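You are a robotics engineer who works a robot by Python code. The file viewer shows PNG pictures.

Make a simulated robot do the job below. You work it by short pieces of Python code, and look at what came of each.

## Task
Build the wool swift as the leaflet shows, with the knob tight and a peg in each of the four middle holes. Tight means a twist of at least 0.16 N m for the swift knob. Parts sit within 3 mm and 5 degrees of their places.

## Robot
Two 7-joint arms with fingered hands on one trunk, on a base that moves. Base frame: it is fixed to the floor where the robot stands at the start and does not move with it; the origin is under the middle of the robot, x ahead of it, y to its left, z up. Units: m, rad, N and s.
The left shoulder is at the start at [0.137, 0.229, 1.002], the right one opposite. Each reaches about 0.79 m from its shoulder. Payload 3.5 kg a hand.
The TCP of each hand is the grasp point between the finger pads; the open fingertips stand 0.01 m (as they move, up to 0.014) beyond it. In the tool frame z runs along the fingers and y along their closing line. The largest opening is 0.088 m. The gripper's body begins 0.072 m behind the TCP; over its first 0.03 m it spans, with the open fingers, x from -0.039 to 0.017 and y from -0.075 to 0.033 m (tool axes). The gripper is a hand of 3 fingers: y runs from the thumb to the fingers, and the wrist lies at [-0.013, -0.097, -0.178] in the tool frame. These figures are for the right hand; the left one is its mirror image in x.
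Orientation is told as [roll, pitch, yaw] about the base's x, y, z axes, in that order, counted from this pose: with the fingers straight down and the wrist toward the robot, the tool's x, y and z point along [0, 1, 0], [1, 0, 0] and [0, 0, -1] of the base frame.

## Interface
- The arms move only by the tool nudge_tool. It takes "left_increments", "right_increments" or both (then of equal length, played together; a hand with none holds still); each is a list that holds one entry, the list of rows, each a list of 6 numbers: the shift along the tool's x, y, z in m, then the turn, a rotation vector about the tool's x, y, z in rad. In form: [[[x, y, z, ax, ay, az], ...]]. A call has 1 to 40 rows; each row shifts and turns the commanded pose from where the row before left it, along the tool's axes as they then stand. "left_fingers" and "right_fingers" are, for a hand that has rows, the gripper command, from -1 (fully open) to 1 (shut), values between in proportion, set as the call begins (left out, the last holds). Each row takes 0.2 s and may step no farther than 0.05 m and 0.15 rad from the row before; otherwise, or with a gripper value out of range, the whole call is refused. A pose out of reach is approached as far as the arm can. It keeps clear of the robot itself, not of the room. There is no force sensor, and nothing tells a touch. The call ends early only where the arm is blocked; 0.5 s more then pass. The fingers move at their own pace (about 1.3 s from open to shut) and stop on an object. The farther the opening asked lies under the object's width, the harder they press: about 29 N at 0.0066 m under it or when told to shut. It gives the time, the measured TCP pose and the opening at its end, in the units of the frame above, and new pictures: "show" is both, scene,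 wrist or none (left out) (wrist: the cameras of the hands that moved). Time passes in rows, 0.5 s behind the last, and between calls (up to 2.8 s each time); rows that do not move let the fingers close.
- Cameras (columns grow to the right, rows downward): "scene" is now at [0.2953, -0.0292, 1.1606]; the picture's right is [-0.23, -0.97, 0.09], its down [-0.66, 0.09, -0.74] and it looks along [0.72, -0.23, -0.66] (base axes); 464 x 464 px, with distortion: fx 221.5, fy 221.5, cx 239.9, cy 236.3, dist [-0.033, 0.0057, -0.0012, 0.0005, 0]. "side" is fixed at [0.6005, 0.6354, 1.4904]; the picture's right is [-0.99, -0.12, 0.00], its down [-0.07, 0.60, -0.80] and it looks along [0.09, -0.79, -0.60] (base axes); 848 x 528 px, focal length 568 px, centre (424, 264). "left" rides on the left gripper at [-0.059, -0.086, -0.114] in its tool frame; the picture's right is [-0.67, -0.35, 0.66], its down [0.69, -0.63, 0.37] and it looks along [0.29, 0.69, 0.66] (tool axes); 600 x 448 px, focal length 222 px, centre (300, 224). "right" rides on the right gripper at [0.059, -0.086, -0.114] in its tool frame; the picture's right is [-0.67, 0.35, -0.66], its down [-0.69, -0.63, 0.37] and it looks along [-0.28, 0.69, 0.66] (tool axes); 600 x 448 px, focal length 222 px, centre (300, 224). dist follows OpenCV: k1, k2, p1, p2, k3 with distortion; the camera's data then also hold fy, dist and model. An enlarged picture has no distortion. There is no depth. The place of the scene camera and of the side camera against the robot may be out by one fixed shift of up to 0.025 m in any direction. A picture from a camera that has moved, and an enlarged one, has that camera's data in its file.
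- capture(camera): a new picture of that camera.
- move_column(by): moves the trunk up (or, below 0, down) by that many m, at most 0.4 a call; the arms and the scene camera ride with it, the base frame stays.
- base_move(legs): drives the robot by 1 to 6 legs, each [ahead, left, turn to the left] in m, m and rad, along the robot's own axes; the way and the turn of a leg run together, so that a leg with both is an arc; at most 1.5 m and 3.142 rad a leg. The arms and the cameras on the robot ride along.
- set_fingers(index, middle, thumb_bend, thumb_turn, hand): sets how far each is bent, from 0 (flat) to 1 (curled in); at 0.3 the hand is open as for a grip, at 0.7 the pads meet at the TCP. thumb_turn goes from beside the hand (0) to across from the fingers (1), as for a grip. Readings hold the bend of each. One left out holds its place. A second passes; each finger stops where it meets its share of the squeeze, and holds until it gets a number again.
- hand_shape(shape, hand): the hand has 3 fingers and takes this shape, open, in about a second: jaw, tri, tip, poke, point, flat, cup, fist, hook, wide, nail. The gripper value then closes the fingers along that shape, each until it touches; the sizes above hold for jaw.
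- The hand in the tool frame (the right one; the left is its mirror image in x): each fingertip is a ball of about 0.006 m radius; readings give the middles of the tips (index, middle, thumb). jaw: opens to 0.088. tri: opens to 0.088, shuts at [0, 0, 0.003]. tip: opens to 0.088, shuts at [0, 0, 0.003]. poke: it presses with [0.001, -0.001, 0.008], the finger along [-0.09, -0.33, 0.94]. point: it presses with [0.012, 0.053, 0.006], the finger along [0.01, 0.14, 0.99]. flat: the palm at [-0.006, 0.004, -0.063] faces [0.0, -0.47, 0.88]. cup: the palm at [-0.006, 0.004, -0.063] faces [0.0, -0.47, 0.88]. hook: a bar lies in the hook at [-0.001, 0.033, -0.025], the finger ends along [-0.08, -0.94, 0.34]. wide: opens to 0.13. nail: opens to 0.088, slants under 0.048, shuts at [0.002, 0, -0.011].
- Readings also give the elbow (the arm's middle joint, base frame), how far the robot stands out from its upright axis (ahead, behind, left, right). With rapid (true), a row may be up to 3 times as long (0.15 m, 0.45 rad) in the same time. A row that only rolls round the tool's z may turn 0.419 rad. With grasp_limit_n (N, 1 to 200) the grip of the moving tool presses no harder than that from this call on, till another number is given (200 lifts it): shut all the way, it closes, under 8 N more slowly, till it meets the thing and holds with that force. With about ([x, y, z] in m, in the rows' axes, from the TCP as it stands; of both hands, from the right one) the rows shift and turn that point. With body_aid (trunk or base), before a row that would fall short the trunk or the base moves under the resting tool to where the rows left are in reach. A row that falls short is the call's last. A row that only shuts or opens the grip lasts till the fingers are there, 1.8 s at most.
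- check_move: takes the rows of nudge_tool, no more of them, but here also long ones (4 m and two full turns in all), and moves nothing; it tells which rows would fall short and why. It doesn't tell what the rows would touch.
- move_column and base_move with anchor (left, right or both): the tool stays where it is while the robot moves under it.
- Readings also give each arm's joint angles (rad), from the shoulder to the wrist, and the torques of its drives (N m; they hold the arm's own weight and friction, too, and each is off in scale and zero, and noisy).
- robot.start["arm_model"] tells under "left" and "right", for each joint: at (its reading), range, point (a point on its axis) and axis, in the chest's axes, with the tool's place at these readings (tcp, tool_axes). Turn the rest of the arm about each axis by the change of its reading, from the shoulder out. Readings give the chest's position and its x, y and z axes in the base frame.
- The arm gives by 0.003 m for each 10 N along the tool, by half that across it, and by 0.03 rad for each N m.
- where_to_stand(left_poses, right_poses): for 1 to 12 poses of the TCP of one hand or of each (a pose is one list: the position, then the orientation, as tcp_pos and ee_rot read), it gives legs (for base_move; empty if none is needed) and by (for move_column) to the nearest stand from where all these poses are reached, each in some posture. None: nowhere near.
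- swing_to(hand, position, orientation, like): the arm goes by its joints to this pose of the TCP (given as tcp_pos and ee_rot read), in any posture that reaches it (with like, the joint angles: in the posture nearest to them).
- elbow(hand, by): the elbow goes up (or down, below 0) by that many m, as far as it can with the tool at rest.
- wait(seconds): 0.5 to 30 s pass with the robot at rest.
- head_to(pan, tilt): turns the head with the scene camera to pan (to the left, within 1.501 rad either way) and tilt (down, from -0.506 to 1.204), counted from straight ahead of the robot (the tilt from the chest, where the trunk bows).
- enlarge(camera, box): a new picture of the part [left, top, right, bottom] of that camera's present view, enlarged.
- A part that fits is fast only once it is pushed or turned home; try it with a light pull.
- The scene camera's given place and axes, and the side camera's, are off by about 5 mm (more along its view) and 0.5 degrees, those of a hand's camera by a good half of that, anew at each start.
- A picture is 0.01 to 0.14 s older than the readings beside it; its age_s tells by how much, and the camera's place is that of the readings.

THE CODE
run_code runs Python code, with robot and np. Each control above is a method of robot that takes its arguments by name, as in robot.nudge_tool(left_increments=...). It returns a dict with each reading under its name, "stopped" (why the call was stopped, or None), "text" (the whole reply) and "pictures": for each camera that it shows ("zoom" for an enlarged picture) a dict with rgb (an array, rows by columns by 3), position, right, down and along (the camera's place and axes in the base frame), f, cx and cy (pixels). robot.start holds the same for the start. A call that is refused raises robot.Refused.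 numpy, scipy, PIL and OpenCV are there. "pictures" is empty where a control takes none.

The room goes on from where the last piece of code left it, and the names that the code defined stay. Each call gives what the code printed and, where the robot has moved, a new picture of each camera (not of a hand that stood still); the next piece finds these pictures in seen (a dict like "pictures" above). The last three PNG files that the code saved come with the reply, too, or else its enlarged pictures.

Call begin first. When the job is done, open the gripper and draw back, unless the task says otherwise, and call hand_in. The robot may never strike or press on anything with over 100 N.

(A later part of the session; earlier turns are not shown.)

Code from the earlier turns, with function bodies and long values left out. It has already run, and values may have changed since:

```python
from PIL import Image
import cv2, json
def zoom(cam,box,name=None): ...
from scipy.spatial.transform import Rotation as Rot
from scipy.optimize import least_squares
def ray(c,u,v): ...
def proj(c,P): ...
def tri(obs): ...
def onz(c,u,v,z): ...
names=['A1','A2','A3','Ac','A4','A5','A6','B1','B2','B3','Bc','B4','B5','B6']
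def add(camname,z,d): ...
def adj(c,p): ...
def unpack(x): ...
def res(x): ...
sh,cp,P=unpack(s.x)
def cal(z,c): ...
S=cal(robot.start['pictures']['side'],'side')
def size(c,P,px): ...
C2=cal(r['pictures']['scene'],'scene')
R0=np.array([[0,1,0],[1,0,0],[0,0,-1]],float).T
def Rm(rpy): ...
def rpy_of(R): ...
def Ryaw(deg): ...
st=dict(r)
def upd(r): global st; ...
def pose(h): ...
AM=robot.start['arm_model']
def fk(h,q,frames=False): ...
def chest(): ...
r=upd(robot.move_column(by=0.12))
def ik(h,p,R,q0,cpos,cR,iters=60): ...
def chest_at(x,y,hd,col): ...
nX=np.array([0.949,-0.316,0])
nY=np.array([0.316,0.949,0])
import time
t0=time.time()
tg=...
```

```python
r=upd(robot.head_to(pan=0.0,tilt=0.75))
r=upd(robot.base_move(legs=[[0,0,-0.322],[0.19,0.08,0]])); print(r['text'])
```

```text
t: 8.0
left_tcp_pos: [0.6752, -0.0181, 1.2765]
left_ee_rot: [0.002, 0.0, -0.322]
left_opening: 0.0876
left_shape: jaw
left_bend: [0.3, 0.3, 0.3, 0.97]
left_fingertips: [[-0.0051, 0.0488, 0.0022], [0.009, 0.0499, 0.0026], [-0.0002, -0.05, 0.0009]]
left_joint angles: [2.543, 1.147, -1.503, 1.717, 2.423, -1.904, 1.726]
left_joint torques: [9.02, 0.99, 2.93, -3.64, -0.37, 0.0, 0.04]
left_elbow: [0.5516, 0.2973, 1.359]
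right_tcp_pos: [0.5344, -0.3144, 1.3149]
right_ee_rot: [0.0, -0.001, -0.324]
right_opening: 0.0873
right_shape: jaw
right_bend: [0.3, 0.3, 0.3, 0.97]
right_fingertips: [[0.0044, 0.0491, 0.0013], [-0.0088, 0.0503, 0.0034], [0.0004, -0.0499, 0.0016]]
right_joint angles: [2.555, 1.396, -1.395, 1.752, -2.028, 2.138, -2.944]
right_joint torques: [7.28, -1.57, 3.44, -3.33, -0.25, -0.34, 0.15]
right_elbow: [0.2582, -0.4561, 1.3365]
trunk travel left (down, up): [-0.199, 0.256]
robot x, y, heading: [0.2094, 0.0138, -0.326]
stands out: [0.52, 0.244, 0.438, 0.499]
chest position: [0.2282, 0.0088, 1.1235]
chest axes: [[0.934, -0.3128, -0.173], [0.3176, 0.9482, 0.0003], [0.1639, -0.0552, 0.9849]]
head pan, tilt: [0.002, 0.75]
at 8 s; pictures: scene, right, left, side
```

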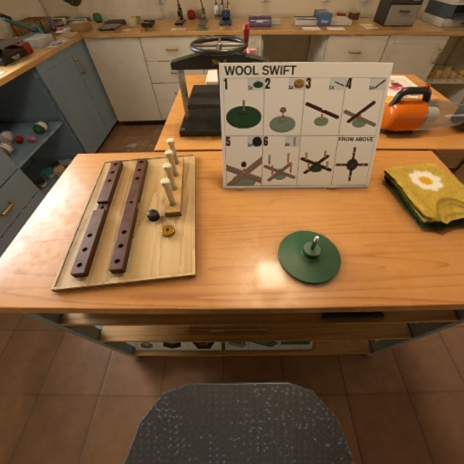

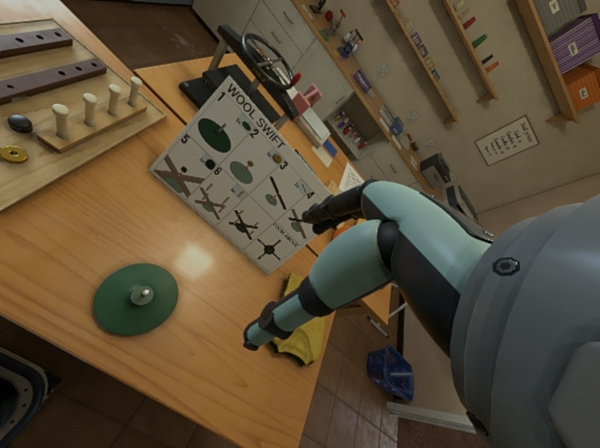

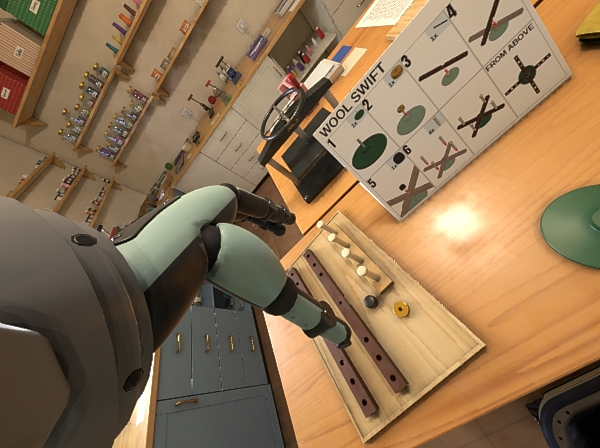

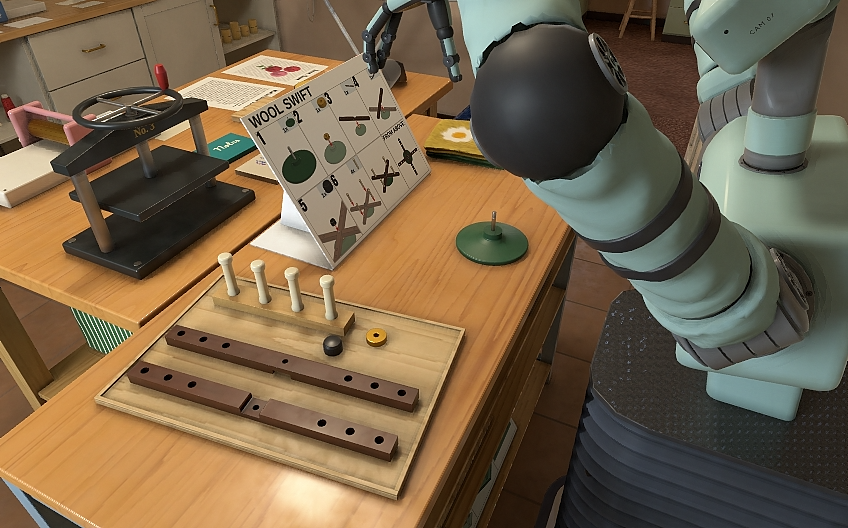

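```python
def rows_to(p0,Ra,p1,Rb,step=0.03,astep=0.12,n=None):
    rv=Rot.from_matrix(Ra.T@Rb).as_rotvec()
    if n is None: n=int(max(1,np.ceil(np.linalg.norm(p1-p0)/step),np.ceil(np.linalg.norm(rv)/astep)))
    rows=[]
    for i in range(n):
        Ri=Ra@Rot.from_rotvec(rv*i/n).as_matrix()
        rows.append([float(a) for a in np.r_[Ri.T@(p1-p0)/n,rv/n]])
    return rows
def nudge(h,rows,f=None,**kw):
    out=None
    for i in range(0,len(rows),40):
        a={h+'_increments':[rows[i:i+40]]}
        if f is not None: a[h+'_fingers']=float(f)
        out=upd(robot.nudge_tool(**a,**kw))
        if out.get('stopped'): break
    return out
def goto(h,p,R=None,f=None,step=0.03,astep=0.12,fix=0,**kw):
    p0,Ra=pose(h); R=Ra if R is None else R; p=np.array(p,float)
    r=nudge(h,rows_to(p0,Ra,p,R,step,astep),f,**kw)
    for i in range(fix):
        if r.get('stopped'): break
        p0,Ra=pose(h)
        if np.linalg.norm(p-p0)<0.0003 and Rot.from_matrix(Ra.T@R).magnitude()<0.003: break
        r=nudge(h,rows_to(p0,Ra,p,R,step,astep)+[[0]*6])
    return r
def rel(h,d,dyaw=0,f=None,step=0.02,hold=0,**kw):
    p0,Ra=pose(h); Rb=Rot.from_euler('z',dyaw,degrees=True).as_matrix()@Ra
    return nudge(h,rows_to(p0,Ra,p0+np.array(d,float),Rb,step)+[[0]*6]*hold,f,**kw)
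def grip(h,f,n=3,**kw): return nudge(h,[[0]*6]*n,f,**kw)
def fo(w): return float(np.clip(1-2*w/0.088,-1,1))
def show(h):
    print(h,'t',st['t'],'p',st[h+'_tcp_pos'],'rpy',np.degrees(st[h+'_ee_rot']).round(2),'open',st[h+'_opening'],'q',st[h+'_joint angles'],'tq',st[h+'_joint torques'])
def chk(h,p,R):
    p0,Ra=pose(h); return robot.check_move(**{h+'_increments':[rows_to(p0,Ra,np.array(p,float),R,0.04,0.14)]})['text']
print(chk('left',[0.76,0.06,1.05],Ryaw(-100)))
r=goto('left',[0.76,0.06,1.05],Ryaw(-100),fix=1); show('left'); print(st['chest position'],st['left_elbow'])
```

```text
every row is in reach
left fingertips at the last pose, as now bent (base frame): [[0.747, 0.012, 1.048], [0.76, 0.008, 1.047], [0.769, 0.109, 1.049]]
left t 12.0 p [0.7593, 0.061, 1.0502] rpy [ -0.11   0.23 -99.92] open 0.0876 q [1.578, 1.358, -1.114, 1.651, 2.625, -1.475, -0.363] tq [11.74, 4.63, 4.9, -0.85, 0.1, 0.21, 0.09]
[0.231, 0.0078, 1.1199] [0.6072, 0.3738, 1.1822]
at 12 s; pictures: scene, left, side
```

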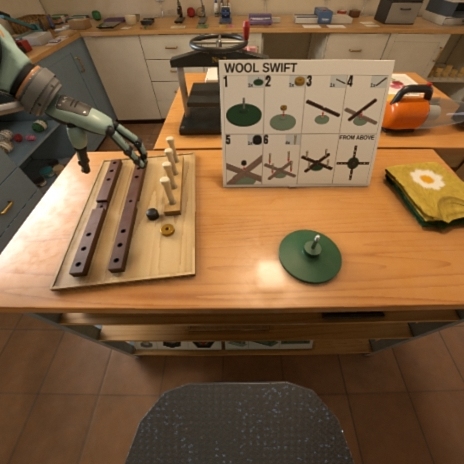

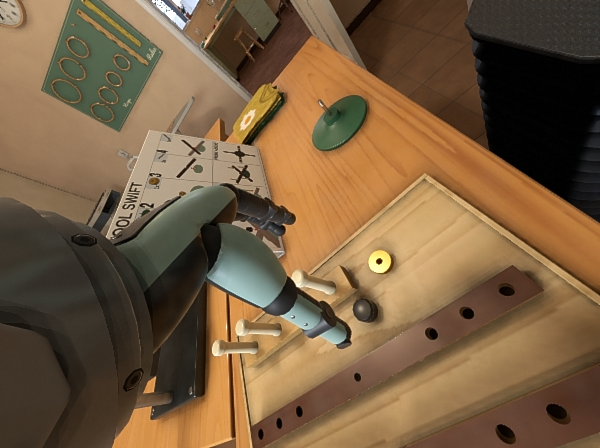

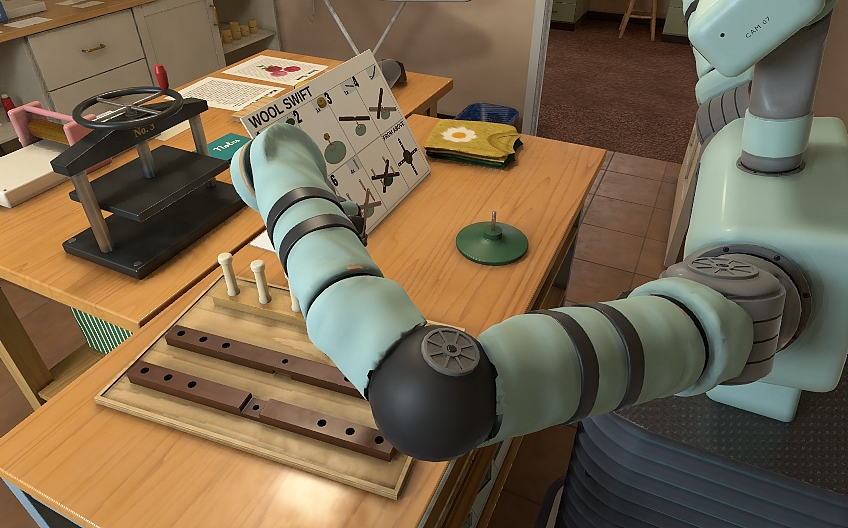

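```python
SZ={'left':(600,448),'right':(600,448),'scene':(464,464),'side':(848,528)}
def cap(cam): return robot.capture(camera=cam)['pictures'][cam]
def zat(cam,c,Pw,k=6.0,name=None):
    W,H=SZ[cam]; u,v=proj(c,Pw); w=W/k; h=H/k
    u=np.clip(u,w/2,W-w/2); v=np.clip(v,h/2,H-h/2)
    return zoom(cam,[float(u-w/2),float(v-h/2),float(u+w/2),float(v+h/2)],name)
def circ(c,Pw,r,n=48):
    a=np.linspace(0,2*np.pi,n,endpoint=False)
    return np.array([proj(c,Pw+r*np.array([np.cos(t),np.sin(t),0])) for t in a])
def find_hole(z,Pw,rad,search=0.008):
    g=z['rgb'].astype(np.float32)[:,:,0]; g=cv2.GaussianBlur(g,(0,0),1.2)
    m=np.zeros(g.shape,np.uint8); cv2.fillPoly(m,[circ(z,Pw,rad+search).astype(np.int32)],1)
    if m.sum()<50: return None
    exp=cv2.contourArea(circ(z,Pw,rad).astype(np.float32))
    lo=np.percentile(g[m>0],3); hi=np.percentile(g[m>0],60)
    best=None
    for fr in (0.45,0.55,0.65,0.75):
        b=((g<lo+fr*(hi-lo))).astype(np.uint8)
        cs,_=cv2.findContours(b,cv2.RETR_LIST,cv2.CHAIN_APPROX_NONE)
        for c in cs:
            A=cv2.contourArea(c)
            if len(c)<12 or not(0.7*exp<A<1.35*exp): continue
            e=cv2.fitEllipse(c); cx,cy=e[0]
            if not(0<=cx<m.shape[1] and 0<=cy<m.shape[0]) or not m[int(cy),int(cx)]: continue
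            t=np.radians(e[2]); d=c[:,0,:]-[cx,cy]; x=(d[:,0]*np.cos(t)+d[:,1]*np.sin(t))/(e[1][0]/2); y=(-d[:,0]*np.sin(t)+d[:,1]*np.cos(t))/(e[1][1]/2)
            err=np.std(np.hypot(x,y))
            if err<0.05 and (best is None or err<best[0]): best=(err,np.array([cx+0.5,cy+0.5]),e,A/exp)
    return best
OBS=[]; views=[]
def hole_r(k): return 0.0048 if k in('Ac','Bc','W') else 0.006
def survey(cam,keys_,tag=None,corr=None):
    c=cap(cam); W,H=SZ[cam]; tiles=[]; vid=len(views)
    views.append(dict(cam=cam,st=dict((k,v) for k,v in st.items() if k!='pictures')))
    for k in keys_:
        if (P[k]-c['position'])@c['along']<0.03: continue
        u,v=proj(c,P[k])
        if not(10<u<W-10 and 10<v<H-10): continue
        z=zat(cam,c,P[k]); b=find_hole(z if corr is None else corr(z),P[k],hole_r(k))
        if b is None: continue
        OBS.append((vid,cam,{a:b_ for a,b_ in z.items() if a!='rgb'},k,b[1]))
        im=z['rgb'].copy(); cv2.ellipse(im,b[2],(0,255,0),1); cv2.drawMarker(im,tuple(int(a) for a in proj(z,P[k])),(255,0,0),0,8)
        x,y=b[1].astype(int); im=np.pad(im,((60,60),(60,60),(0,0)))[y:y+120,x:x+120].copy(); cv2.putText(im,k+' %.2f'%b[3],(2,12),0,0.4,(255,255,0))
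        tiles.append(im)
    return tiles
def sheet(tiles,name,n=8):
    if not tiles: return
    h,w=tiles[0].shape[:2]; tiles=tiles+[np.zeros_like(tiles[0])]*(-len(tiles)%n)
    Image.fromarray(np.vstack([np.hstack(tiles[i:i+n]) for i in range(0,len(tiles),n)])).save(name)
HK=names+['W']
T=survey('left',HK)
for p,y in [([0.85,0.08,1.05],-100),([0.88,0.10,1.03],-60),([0.82,0.16,1.03],-20)]:
    goto('left',p,Ryaw(y)); upd(robot.wait(seconds=0.5)); show('left'); T+=survey('left',HK)
sheet(T,'z1.png')
```

```text
left t 13.7 p [0.8503, 0.0794, 1.0518] rpy [   0.17    0.   -100.5 ] open 0.0876 q [1.613, 1.155, -1.114, 1.127, 2.724, -1.744, -0.531] tq [14.49, 5.85, 4.43, 0.39, 0.19, 0.17, 0.13]
left t 15.7 p [0.8802, 0.1003, 1.0285] rpy [ -0.17  -0.06 -60.05] open 0.0876 q [1.578, 1.325, -1.203, 1.401, 2.255, -1.225, 0.012] tq [12.82, 5.27, 4.93, -0.62, 0.06, 0.17, 0.05]
left t 17.8 p [0.8193, 0.1615, 1.0314] rpy [  0.29  -0.34 -20.05] open 0.0876 q [1.656, 1.641, -1.33, 1.951, 1.737, -1.229, 1.119] tq [9.97, 3.46, 4.71, -1.61, -0.22, 0.06, 0.05]
at 18 s; pictures: scene, left, side, z1.png
```

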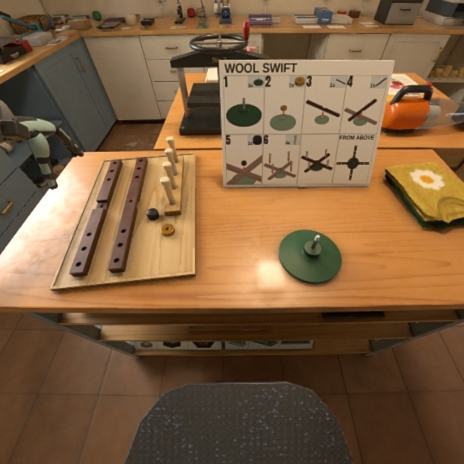

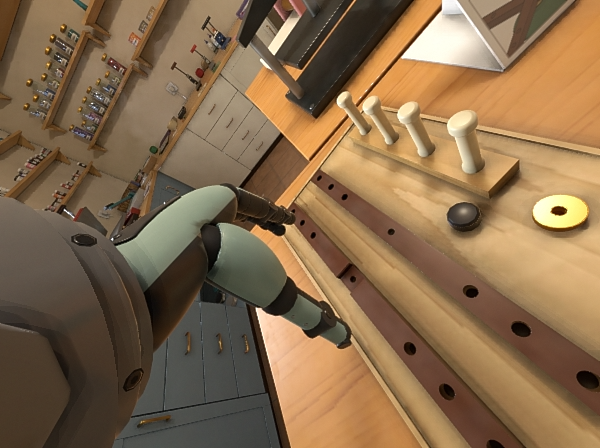

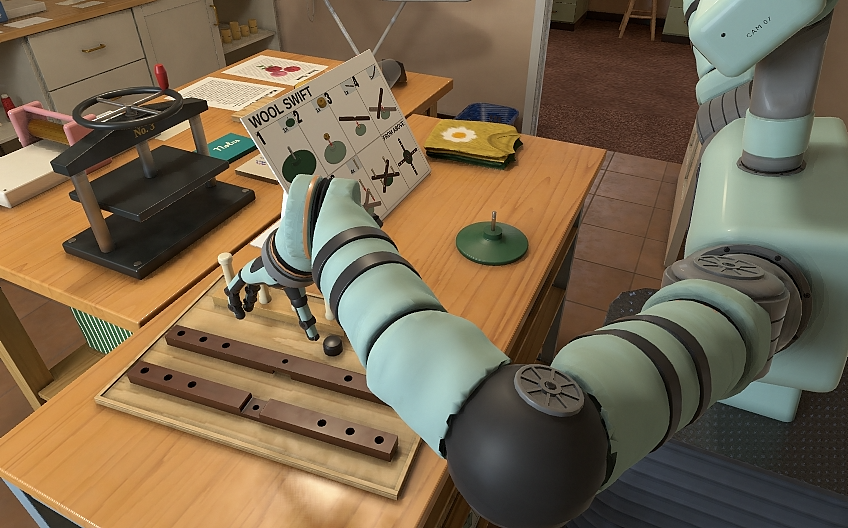

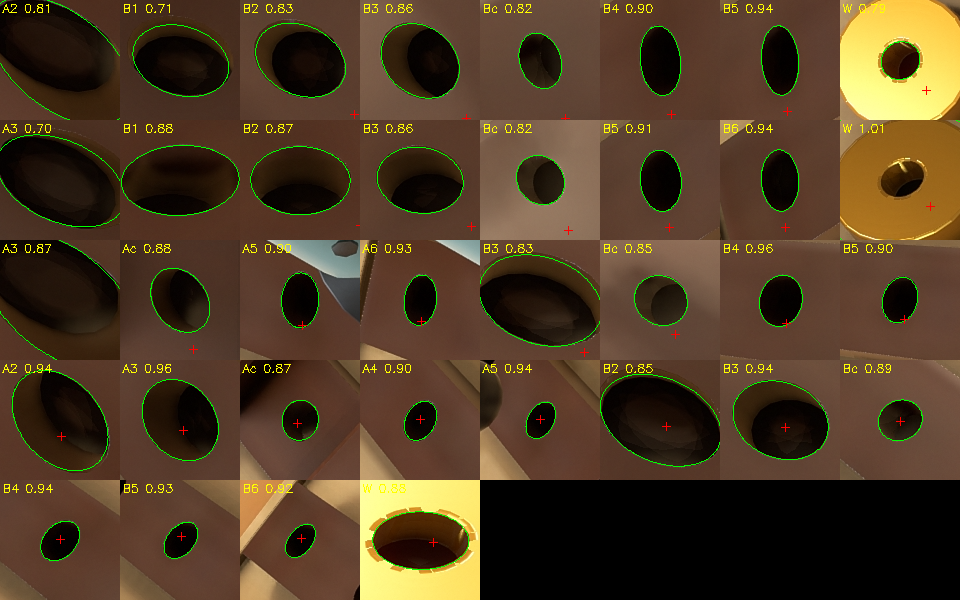

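```python
def toolR(vid,h): s_=views[vid]['st']; return np.array(s_[h+'_tcp_pos']),Rm(s_[h+'_ee_rot'])
def mount(z,Rt,m):
    return adj(z,np.r_[Rt@m[:3],Rt@m[3:6]])
def ba(obs,pervw=(0.0004,0.002)):
    ks=sorted(set(o[3] for o in obs)); vs=sorted(set(o[0] for o in obs)); hs=sorted(set(o[1] for o in obs))
    def un(x):
        M={h:x[6*i:6*i+6] for i,h in enumerate(hs)}; o=6*len(hs)
        V={v:x[o+6*i:o+6*i+6] for i,v in enumerate(vs)}; o+=6*len(vs)
        return M,V,{k:x[o+3*i:o+3*i+3] for i,k in enumerate(ks)}
    TR={(o[0],o[1]):toolR(o[0],o[1])[1] for o in obs}
    def rs(x):
        M,V,Q=un(x); r=[]
        for vid,cam,z,k,uv in obs:
            Rt=TR[(vid,cam)]
            r+=list((proj(adj(z,np.r_[Rt@M[cam][:3],Rt@M[cam][3:]]+V[vid]),Q[k])-uv)/1.0)
        for h in hs: r+=list(M[h][:3]/0.003)+list(M[h][3:]/0.005)
        for v in vs: r+=list(V[v][:3]/pervw[0])+list(V[v][3:]/pervw[1])
        top=[k for k in ks if k in names and k!='Ac']
        for k in top[1:]: r.append((Q[k][2]-Q[top[0]][2])/0.0002)
        for k in ks: r+=list((Q[k]-P[k])/0.05)
        return np.array(r)
    x0=np.r_[np.zeros(6*len(hs)+6*len(vs)),np.concatenate([P[k] for k in ks])]
    s=least_squares(rs,x0,loss='soft_l1'); return un(s.x),s
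(M,V,Q),s=ba(OBS)
print(s.cost,M); print(V)
for k in Q: print(k,Q[k],(Q[k]-P[k])*1000)
print([(o[0],o[3],r_.round(1).tolist()) for o,r_ in zip(OBS,s.fun[:2*len(OBS)].reshape(-1,2))])
print([np.linalg.norm(Q[a]-Q[b]) for a,b in [('B2','B5'),('A2','A5'),('B3','B4')]])
```

```text
14.702724419361104 {'left': array([-0.0043, -0.0043, -0.    ,  0.0035, -0.0003,  0.0009])}
{0: array([-0.    ,  0.    ,  0.0002,  0.0001,  0.0003,  0.0007]), 1: array([ 0.    , -0.    , -0.0001,  0.0004, -0.0025,  0.0002]), 2: array([-0.    ,  0.0002, -0.0004,  0.0013,  0.0011, -0.0016]), 3: array([ 0.    , -0.0001,  0.0002, -0.0021, -0.0016,  0.0001])}
A2 [0.7348 0.1985 0.8837] [-4.8706 -4.6609 -0.018 ]
A3 [0.7738 0.1904 0.8837] [-4.8162 -4.1659  0.1505]
A4 [0.9688 0.1493 0.8837] [-6.6004 -2.795   0.1619]
A5 [1.0079 0.1411 0.8837] [-6.9268 -3.0381  0.1058]
A6 [1.047  0.1328 0.8837] [-6.8413 -2.7929 -0.0906]
Ac [0.871  0.1697 0.8753] [-5.9239 -4.1149 -0.2749]
B1 [0.6797 0.1294 0.8838] [-4.2452 -3.6157  0.4068]
B2 [0.7182 0.121  0.8837] [-5.1182 -3.4758  0.3097]
B3 [0.7573 0.1127 0.8836] [-4.978  -3.7404  0.1066]
B4 [0.9522 0.0714 0.8837] [-6.3343 -2.7095  0.1394]
B5 [0.9913 0.0631 0.8837] [-6.632  -2.2179  0.0696]
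B6 [1.0304 0.0549 0.8837] [-6.7503 -2.2861  0.0635]
Bc [0.8546 0.0919 0.8837] [-5.7855 -3.4216  0.011 ]
W [0.7369 0.0149 0.8748] [-4.7425 -3.1352 -0.187 ]
[(0, 'A2', [-0.4, 0.4]), (0, 'B1', [0.4, -1.4]), (0, 'B2', [0.5, -0.5]), (0, 'B3', [-0.6, 0.5]), (0, 'Bc', [0.0, 0.0]), (0, 'B4', [-0.0, -0.1]), (0, 'B5', [0.2, 0.2]), (0, 'W', [-0.2, 0.4]), (1, 'A3', [2.0, -2.3]), (1, 'B1', [-0.2, 2.6]), (1, 'B2', [0.2, 0.1]), (1, 'B3', [-1.6, 0.0]), (1, 'Bc', [-0.8, 0.3]), (1, 'B5', [-0.2, -0.3]), (1, 'B6', [0.1, -0.0]), (1, 'W', [0.5, 0.1]), (2, 'A3', [-1.3, -0.0]), (2, 'Ac', [-0.0, -0.0]), (2, 'A5', [0.0, 0.1]), (2, 'A6', [-0.0, 0.0]), (2, 'B3', [1.5, -0.1]), (2, 'Bc', [0.3, 0.1]), (2, 'B4', [0.0, 0.3]), (2, 'B5', [0.0, 0.2]), (3, 'A2', [0.4, 0.3]), (3, 'A3', [-0.1, 0.1]), (3, 'Ac', [-0.0, 0.0]), (3, 'A4', [-0.0, -0.0]), (3, 'A5', [-0.0, -0.1]), (3, 'B2', [-0.2, -0.5]), (3, 'B3', [-0.4, 0.4]), (3, 'Bc', [0.3, 0.2]), (3, 'B4', [0.0, -0.2]), (3, 'B5', [-0.0, -0.2]), (3, 'B6', [-0.2, -0.1]), (3, 'W', [0.1, -0.3])]
[np.float64(0.2791421185010593), np.float64(0.27901955928688893), np.float64(0.19925806658399395)]
at 18 s; pictures: none, as the robot has not moved
```

```python
for k in Q: P[k]=Q[k].copy()
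def corrL(z): return mount(z,pose('left')[1],M['left'])
T=[]
for p,rpy in [([0.82,0.14,1.03],(0,22,-40)),([0.80,0.12,1.03],(0,-22,-60)),([0.78,0.10,1.03],(20,0,-80)),([0.78,0.10,1.03],(-20,0,-100))]:
    goto('left',p,Rm(np.radians(rpy))); upd(robot.wait(seconds=0.5)); show('left'); T+=survey('left',HK,corr=corrL)
sheet(T,'z1.png')
(M,V,Q),s=ba(OBS)
print(s.cost,M); print(V)
for k in Q: print(k,Q[k],(Q[k]-P[k])*1000)
print([np.linalg.norm(Q[a]-Q[b]) for a,b in [('B2','B5'),('A2','A5'),('B3','B4')]])
goto('left',[0.76,0.04,1.03],Ryaw(-100))
```

```text
left t 19.7 p [0.8197, 0.1383, 1.0309] rpy [ -0.4   21.94 -39.76] open 0.0876 q [1.717, 1.354, -1.354, 1.541, 2.251, -1.625, 0.688] tq [12.38, 3.79, 5.06, -1.58, -0.1, 0.13, 0.06]
left t 22.2 p [0.801, 0.1202, 1.0293] rpy [  0.23 -21.89 -59.87] open 0.0876 q [1.185, 1.723, -1.035, 1.948, 2.244, -0.513, -0.298] tq [8.62, 7.95, 5.04, -1.23, 0.0, 0.2, 0.13]
left t 24.7 p [0.7787, 0.0991, 1.0289] rpy [ 19.6    0.   -80.16] open 0.0876 q [1.508, 1.604, -1.155, 2.023, 1.967, -0.993, -0.103] tq [9.45, 5.25, 4.57, -1.32, -0.07, 0.2, 0.1]
left t 27.2 p [0.7804, 0.1012, 1.0308] rpy [ -19.88    0.17 -100.15] open 0.0876 q [1.333, 1.107, -0.728, 1.234, 2.875, -2.157, -0.019] tq [13.83, 7.89, 4.34, 1.22, 0.19, 0.25, 0.09]
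42.15301073244892 {'left': array([-0.0031, -0.0039, -0.0024,  0.0047, -0.0017,  0.0033])}
{0: array([-0.0002,  0.0001,  0.0006,  0.0008,  0.001 ,  0.0008]), 1: array([-0.    , -0.    , -0.0001,  0.0003, -0.002 ,  0.0001]), 2: array([-0.0001,  0.    , -0.0002,  0.0003,  0.0017, -0.0019]), 3: array([ 0.    , -0.0005,  0.0002, -0.0033, -0.0019, -0.0001]), 4: array([ 0.0002,  0.0001, -0.0001,  0.0003, -0.0003,  0.0011]), 5: array([ 0.0001,  0.0002, -0.0016,  0.0027, -0.0001, -0.    ]), 6: array([ 0.0001,  0.0003,  0.0005,  0.001 ,  0.    , -0.0007]), 7: array([-0.0001, -0.0003, -0.0001, -0.0017, -0.0003,  0.0011])}
A1 [0.6964 0.2072 0.8857] [-4.1516 -4.0802  2.1117]
A2 [0.7355 0.1987 0.8856] [0.638  0.1942 1.8827]
A3 [0.7744 0.1905 0.8857] [0.6169 0.0581 1.9864]
A4 [0.9693 0.1487 0.8857] [ 0.4977 -0.6083  2.0212]
A5 [1.0083 0.1404 0.8857] [ 0.4658 -0.6752  2.014 ]
A6 [1.0473 0.132  0.8857] [ 0.3504 -0.7794  2.0163]
Ac [0.872  0.1695 0.8766] [ 0.9606 -0.1728  1.2889]
B1 [0.6798 0.1294 0.8859] [ 0.0993 -0.0884  2.0746]
B2 [0.7187 0.121  0.8857] [ 0.4624 -0.0729  2.0158]
B3 [0.7577 0.1126 0.8857] [ 0.3709 -0.0689  2.0941]
B4 [0.9526 0.0708 0.8857] [ 0.4285 -0.539   2.0101]
B5 [0.9916 0.0625 0.8857] [ 0.3683 -0.6694  1.993 ]
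B6 [1.0307 0.0542 0.8857] [ 0.2623 -0.7345  2.014 ]
Bc [0.8551 0.0916 0.8857] [ 0.4486 -0.3215  2.0257]
W [0.737  0.0148 0.8771] [ 0.0974 -0.0128  2.2923]
[np.float64(0.2791744050559081), np.float64(0.2790314243916691), np.float64(0.1994123364057567)]
at 28 s; pictures: scene, left, side, z1.png
```

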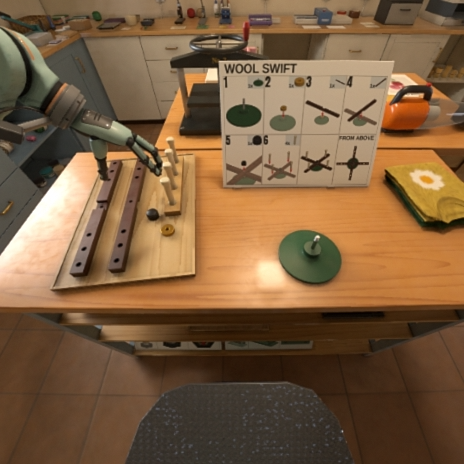

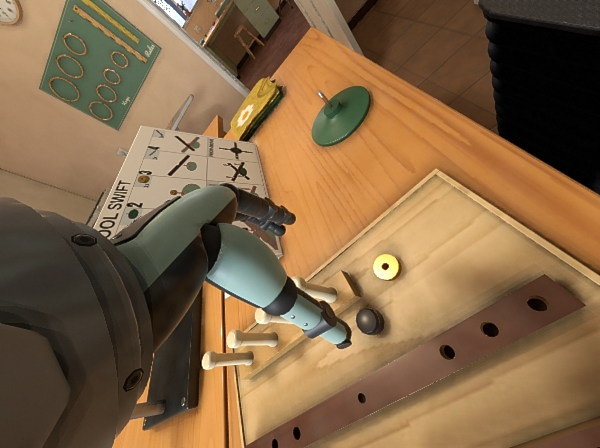

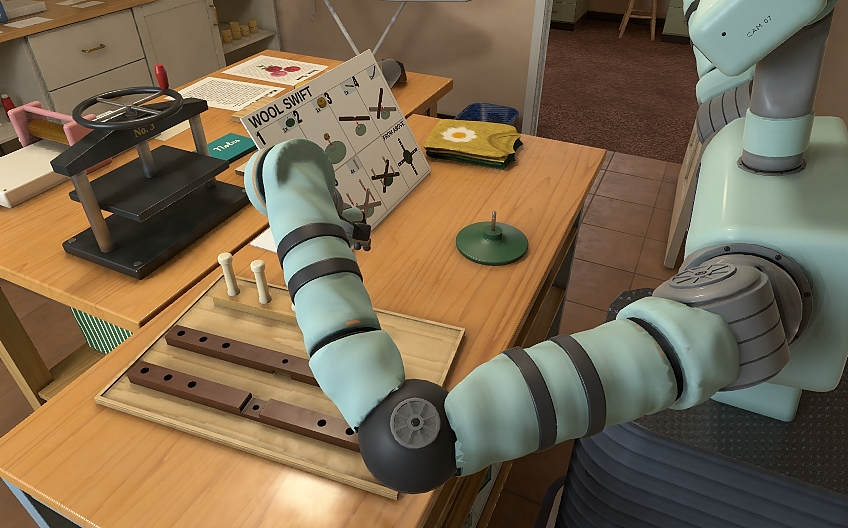

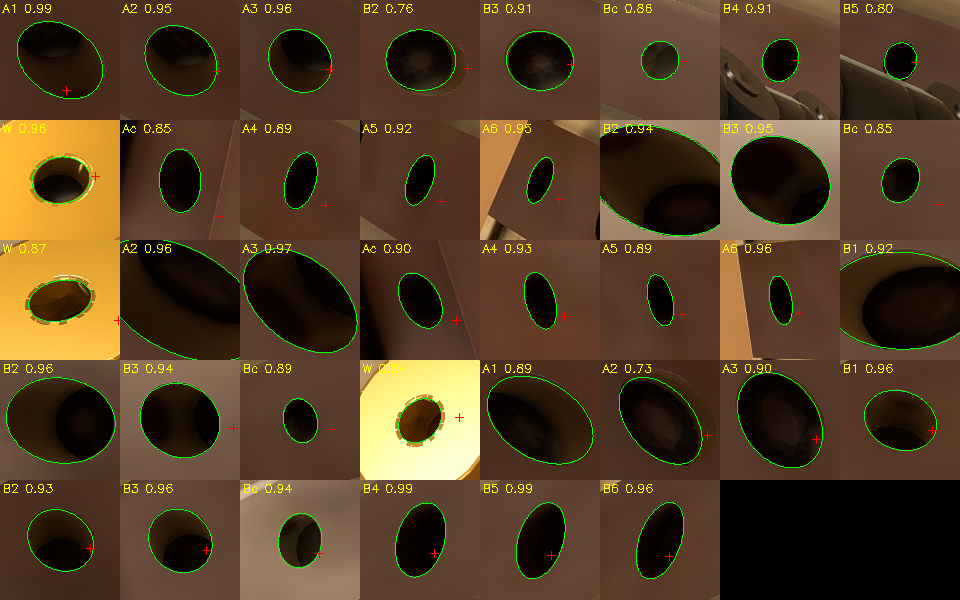

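```python
for k in Q: P[k]=Q[k].copy()
for k in ['K','P1','P2','P3','P4','blk','blkl']: P[k]=P[k]+[-0.005,-0.003,0.002]
P['pt']=P['pt']+[-0.004,-0.003,0.002]; P['pb']=P['pb']+[-0.004,-0.003,0.002]
M['right']=np.zeros(6)
def cz(cam,z):
    if cam in('left','right'): return mount(z,pose(cam)[1],M[cam])
    return cal(z,cam)
def look(cam,Pw,k=6.0,name=None):
    c=cz(cam,cap(cam)); return cz(cam,zat(cam,c,Pw,k,name))
print(chk('right',[0.47,-0.47,0.98],Ryaw(40)))
goto('right',[0.50,-0.47,1.15],Ryaw(10)); goto('right',[0.47,-0.47,0.98],Ryaw(40)); show('right')
goto('left',[0.60,-0.20,1.03],Ryaw(-100)); upd(robot.wait(seconds=0.5)); show('left')
b1=look('left',P['pb']+[0,0,0.02],5,'z1.png')
br1=look('right',P['pb']+[0,0,0.02],5,'z2.png')
```

```text
right hand would fall short: row 3, 4, 5, 6, 7, 8, 9, 10 (row 3: joint 7 at its end (1 is at the shoulder); short by 0.019 m and 0.052 rad; another posture of the arm reaches the last pose; with body_aid the robot looks for a place from which the rows are in reach)
right fingertips at the last pose, as now bent (base frame): [[0.504, -0.435, 0.978], [0.514, -0.445, 0.977], [0.432, -0.502, 0.979]]
right t 30.8 p [0.5218, -0.3659, 1.2544] rpy [ 0.    0.11 -8.42] open 0.0873 q [2.937, 1.618, -2.04, 1.92, -1.689, 1.663, -3.012] tq [5.98, -5.72, 4.11, -3.48, -0.24, -0.25, 0.14]
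left t 34.1 p [0.5996, -0.1989, 1.031] rpy [   0.29   -0.06 -100.1 ] open 0.0876 q [1.545, 0.541, -0.859, 1.742, 1.937, -1.56, 0.497] tq [14.41, 3.9, 4.51, 0.66, -0.07, 0.16, 0.16]
at 34 s; pictures: scene, right, left, side, z1.png, z2.png
```

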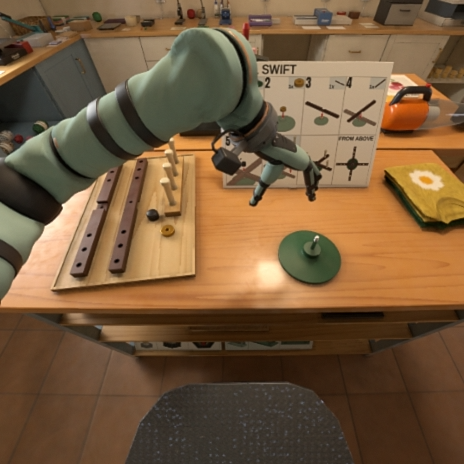

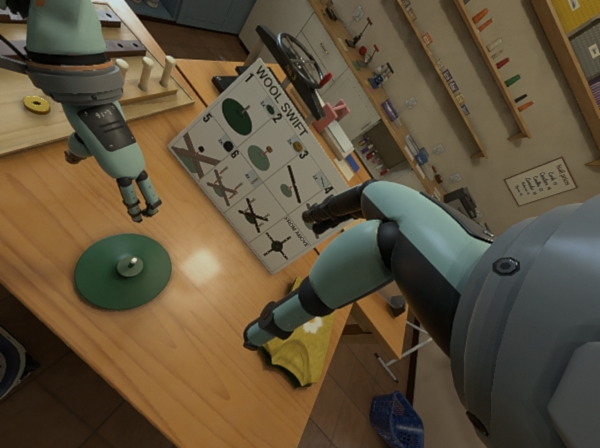

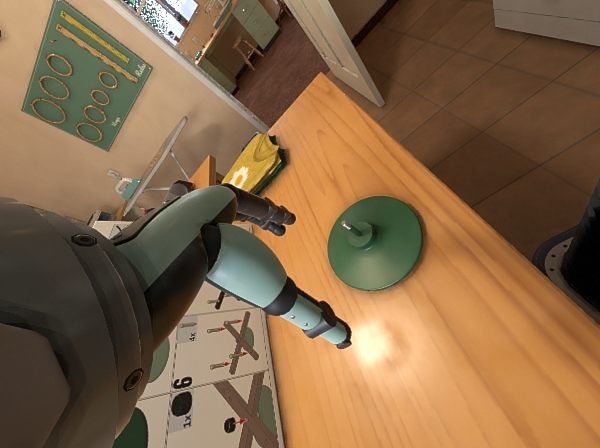

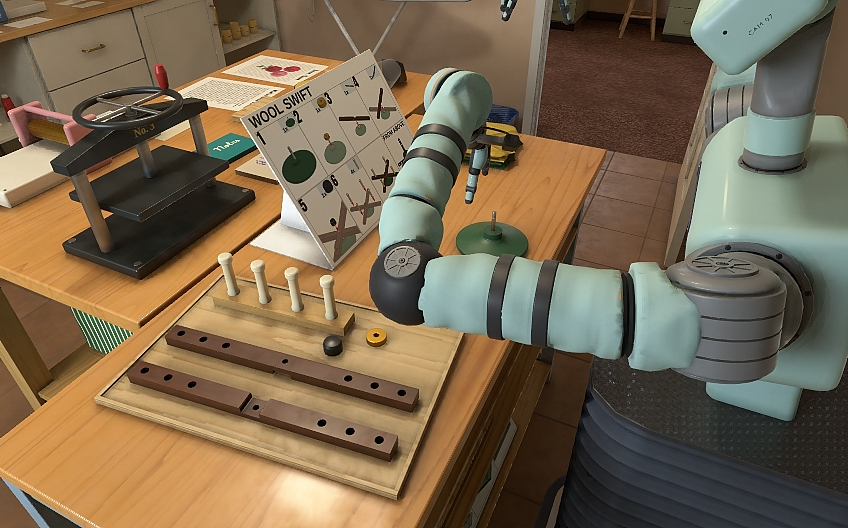

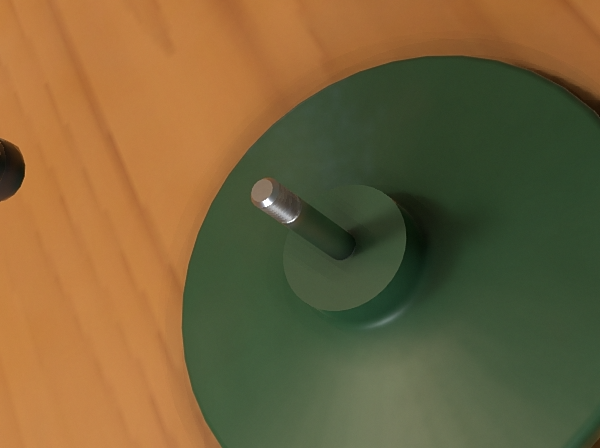

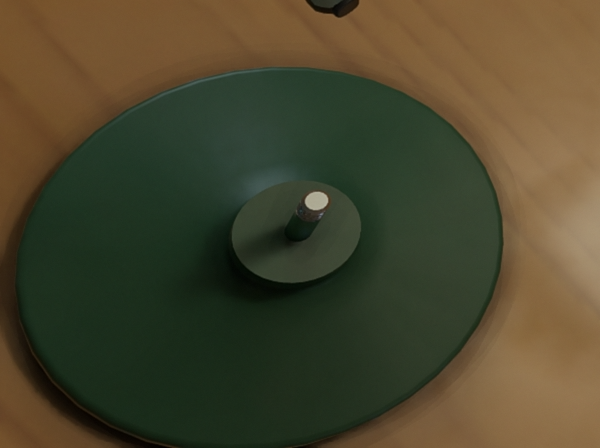

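```python
_goto=goto
def goto(h,p,R=None,**kw):
    r=_goto(h,p,R,**kw); e=np.linalg.norm(pose(h)[0]-np.array(p))
    if e>0.004: print('!! short by',e, r['text'][:300])
    return r
rng=np.random.default_rng(0)
def iks(h,p,R,n=25):
    cpos,cR=chest(); rg=np.array(AM[h]['range']); out=[]
    for i in range(n):
        q,e,m=ik(h,np.array(p,float),R,rng.uniform(rg[:,0]*0.8,rg[:,1]*0.8),cpos,cR,60)
        if e<1e-3:
            el=cpos+cR@fk(h,q,True)[2][3]
            if all(np.abs(q-o[0]).max()>0.5 for o in out): out.append((q,m,el))
    return sorted(out,key=lambda o:-o[1])
for p,y in [([0.47,-0.47,1.0],40),([0.55,-0.5,1.0],70),([0.45,-0.45,1.0],10)]:
    print(p,y)
    for o in iks('right',p,Ryaw(y)): print('  ',o[0].round(2),round(o[1],2),o[2].round(2))
goto('left',[0.62,-0.25,1.02],Ryaw(-150)); upd(robot.wait(seconds=0.5)); show('left')
b2=look('left',P['pb']+[0,0,0.02],5,'z1.png')
goto('left',[0.60,-0.21,1.02],Ryaw(-45)); upd(robot.wait(seconds=0.5)); show('left')
b3=look('left',P['pb']+[0,0,0.02],5,'z2.png')
```

```text
[0.47, -0.47, 1.0] 40
   [-0.13  1.7   0.41  1.91 -1.37  1.34  2.02] 0.6 [ 0.12 -0.52  1.16]
   [ 1.32  2.02 -1.26  1.99 -1.04  1.09  1.89] 0.52 [ 0.12 -0.51  1.23]
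   [ 0.43  2.13 -0.47  1.95 -0.74  0.97  1.75] 0.44 [ 0.14 -0.49  1.27]
   [ 2.26  0.28  2.14  1.98 -0.86 -2.21 -1.89] 0.42 [ 0.48 -0.28  1.27]
   [ 0.09  1.51  0.35  1.93  2.45 -1.57 -0.18] 0.41 [ 0.13 -0.53  1.1 ]
   [ 2.28  0.3   2.17  1.98  0.73  2.15 -0.28] 0.4 [ 0.47 -0.28  1.28]
   [-0.06  2.57 -0.38  1.92 -2.57 -0.93 -1.57] 0.0 [ 0.21 -0.42  1.35]
[0.55, -0.5, 1.0] 70
   [ 1.21  1.51 -0.91  1.4  -1.42  1.81  1.23] 1.06 [ 0.25 -0.53  1.15]
   [ 2.16  0.39  2.28  1.4   0.46  2.35 -0.43] 0.29 [ 0.48 -0.32  1.25]
   [ 0.95  1.34 -0.41  1.39  2.74 -2.07 -0.52] 0.12 [ 0.26 -0.53  1.1 ]
   [-0.87  2.46  0.59  1.22 -0.56  1.56  0.87] 0.11 [ 0.28 -0.47  1.26]
[0.45, -0.45, 1.0] 10
   [-0.16  1.41  0.64  2.24  2.05 -1.5   0.5 ] 0.28 [ 0.09 -0.52  1.08]
   [ 0.05  1.24  0.58  2.25 -2.16  1.78  2.65] 0.26 [ 0.11 -0.51  1.03]
   [2.29 0.15 2.09 2.3  1.04 2.06 0.05] 0.21 [ 0.48 -0.24  1.27]
   [ 2.26  0.13  2.06  2.3  -0.67 -2.11 -1.66] 0.21 [ 0.49 -0.24  1.26]
   [ 1.55  2.19 -1.46  2.31  2.12 -0.83  0.12] 0.2 [ 0.07 -0.48  1.23]
   [ 0.44  2.47 -0.64  2.27 -0.42  0.4   2.21] 0.09 [ 0.13 -0.42  1.34]
left t 36.8 p [0.6206, -0.2513, 1.0191] rpy [  -0.11   -0.52 -150.23] open 0.0876 q [1.689, 0.159, -0.778, 0.909, 2.496, -2.07, -0.469] tq [15.82, 5.09, 3.29, 2.19, 0.15, 0.17, 0.07]
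left t 40.9 p [0.5995, -0.2088, 1.0211] rpy [  0.34  -0.06 -44.75] open 0.0876 q [1.819, 0.538, -1.187, 1.892, 1.649, -1.758, 1.845] tq [13.22, 4.31, 4.83, -0.57, -0.33, 0.0, 0.09]
at 41 s; pictures: scene, left, side, z1.png, z2.png
```

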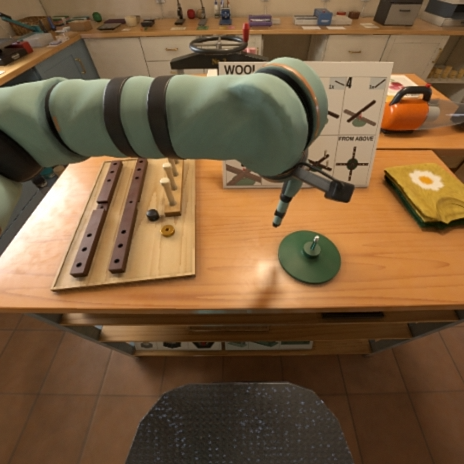

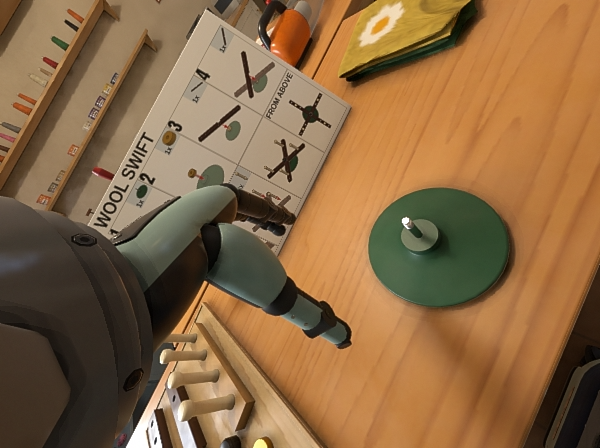

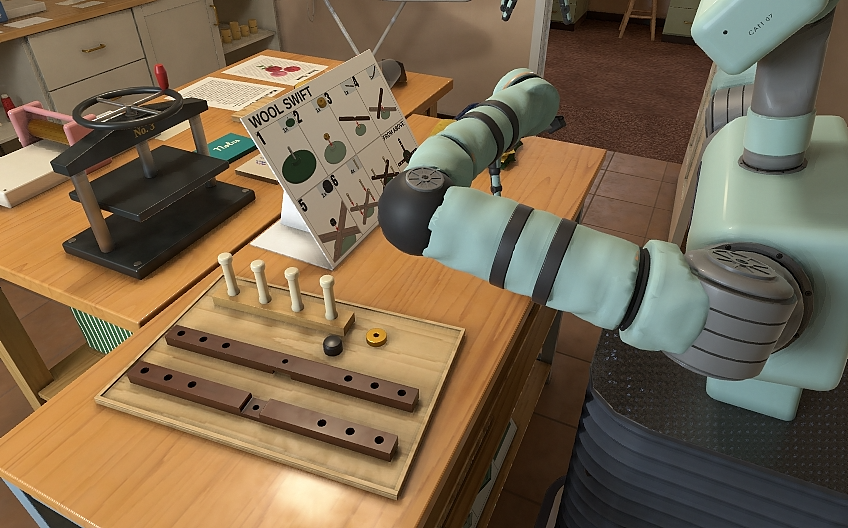

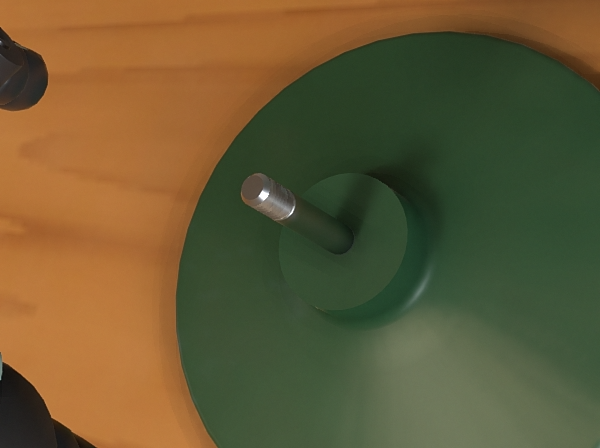

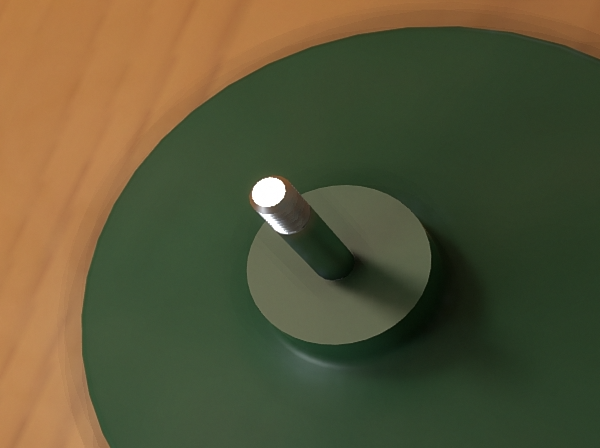

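```python
pt,e=tri([(b1,262,190),(b2,253,186),(b3,268,191)]); print(pt,e)
pb,e=tri([(b1,344,247),(b2,343,241),(b3,339,264)]); print(pb,e)
P['pt']=pt;P['pb']=pb
goto('left',[0.70,0.03,1.05],Ryaw(-100))
cpos,cR=chest()
q1,e,m=ik('right',np.array([0.5,-0.5,1.2]),Ryaw(70),[1.21,1.51,-0.91,1.4,-1.42,1.81,1.23],cpos,cR); print(q1,e,m)
q0=np.array(st['right_joint angles'])
for t in np.linspace(0,1,7): print((cpos+cR@fk('right',q0+(q1-q0)*t)[0]).round(2))
r=upd(robot.swing_to(hand='right',position=[0.5,-0.5,1.2],orientation=[0,0,float(np.radians(70))],like=[float(a) for a in q1])); show('right')
```

```text
[ 0.5647 -0.2756  0.9349] [0.0002 0.0003 0.0002]
[ 0.5644 -0.2761  0.8921] [0.0001 0.0004 0.0005]
[ 2.0497  1.6226 -1.4515  1.2391 -1.5008  2.3201  1.0651] 3.1709051792395327e-16 0.5422629082149832
[ 0.52 -0.36  1.26]
[ 0.54 -0.37  1.26]
[ 0.56 -0.39  1.26]
[ 0.57 -0.43  1.25]
[ 0.56 -0.47  1.23]
[ 0.53 -0.5   1.21]
[ 0.5 -0.5  1.2]
right t 46.8 p [0.4998, -0.4992, 1.2002] rpy [ 0.23  0.11 70.02] open 0.0873 q [2.053, 1.63, -1.454, 1.25, -1.499, 2.321, 1.07] tq [8.88, -1.03, 4.36, -1.67, 0.32, 0.26, 0.08]
at 47 s; pictures: scene, right, left, side
```

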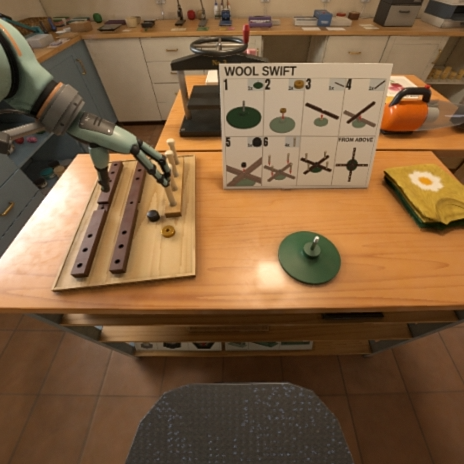

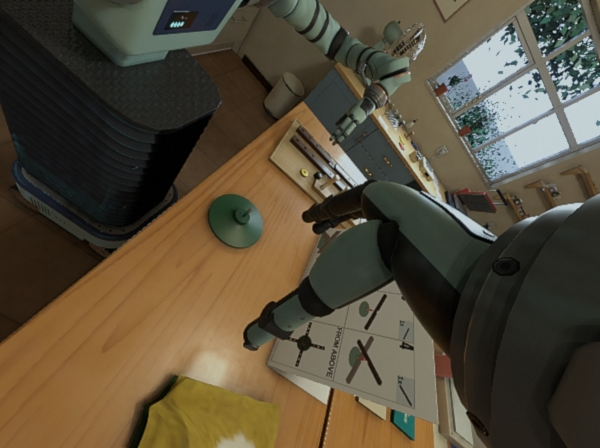

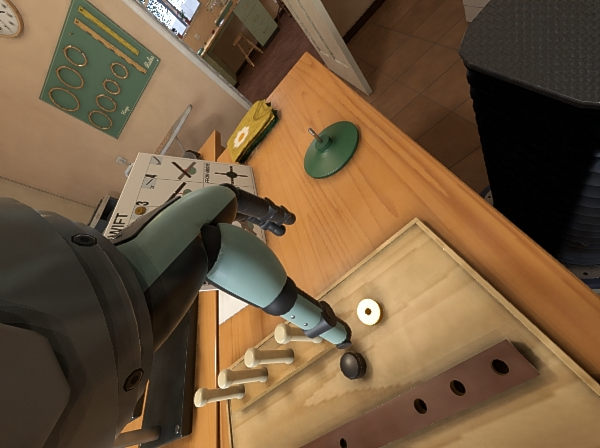

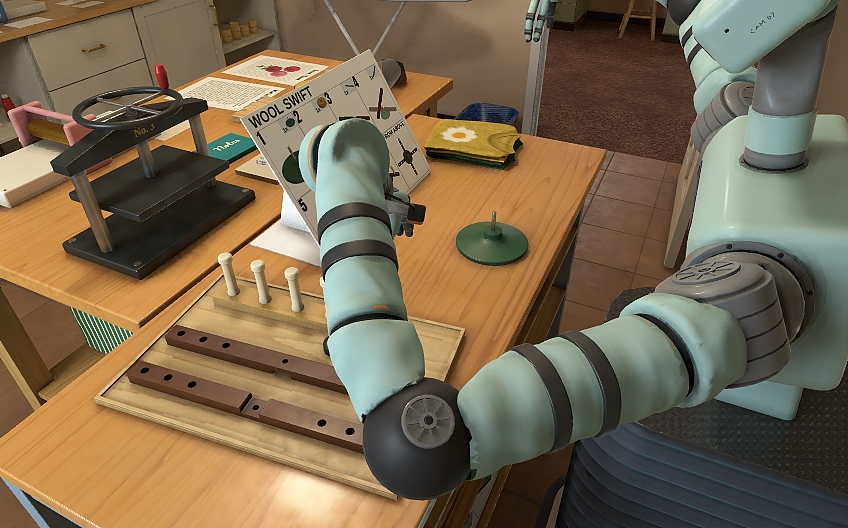

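```python
print(chk('right',[0.46,-0.42,0.92],Ryaw(45)))
goto('right',[0.46,-0.42,0.92],Ryaw(45)); show('right')
goto('left',[P['W'][0],P['W'][1],0.99],Ryaw(-100),f=fo(0.048))
goto('left',[P['W'][0],P['W'][1],0.915],Ryaw(-100),fix=2); show('left'); print(st['left_fingertips'],st['left_bend'])
z=look('left',pose('left')[0]+[0,0,-0.015],2.5,'z1.png')
z=look('scene',pose('left')[0]+[0,0,-0.01],6,'z2.png')
z=look('right',P['pt'],5,'z3.png')
```

```text
every row is in reach
right fingertips at the last pose, as now bent (base frame): [[0.493, -0.383, 0.918], [0.503, -0.392, 0.917], [0.426, -0.456, 0.919]]
right t 49.8 p [0.4622, -0.4204, 0.9195] rpy [-0.34 -0.11 44.92] open 0.0876 q [1.464, 1.95, -1.623, 2.166, -1.084, 0.777, 1.948] tq [5.82, 3.58, 4.69, -1.13, 0.21, -0.04, 0.11]
left t 53.1 p [0.7362, 0.0154, 0.9139] rpy [  -0.17   -0.29 -100.1 ] open 0.0477 q [0.998, 1.0, -0.625, 1.738, 2.117, -1.527, -0.202] tq [12.17, 7.56, 4.74, 1.86, 0.04, 0.22, 0.14]
[[-0.0047, 0.0298, 0.004], [0.009, 0.0302, 0.0029], [0.0006, -0.0304, 0.0018]] [0.48, 0.48, 0.49, 1.0]
at 53 s; pictures: scene, right, left, side, z1.png, z2.png, z3.png
```

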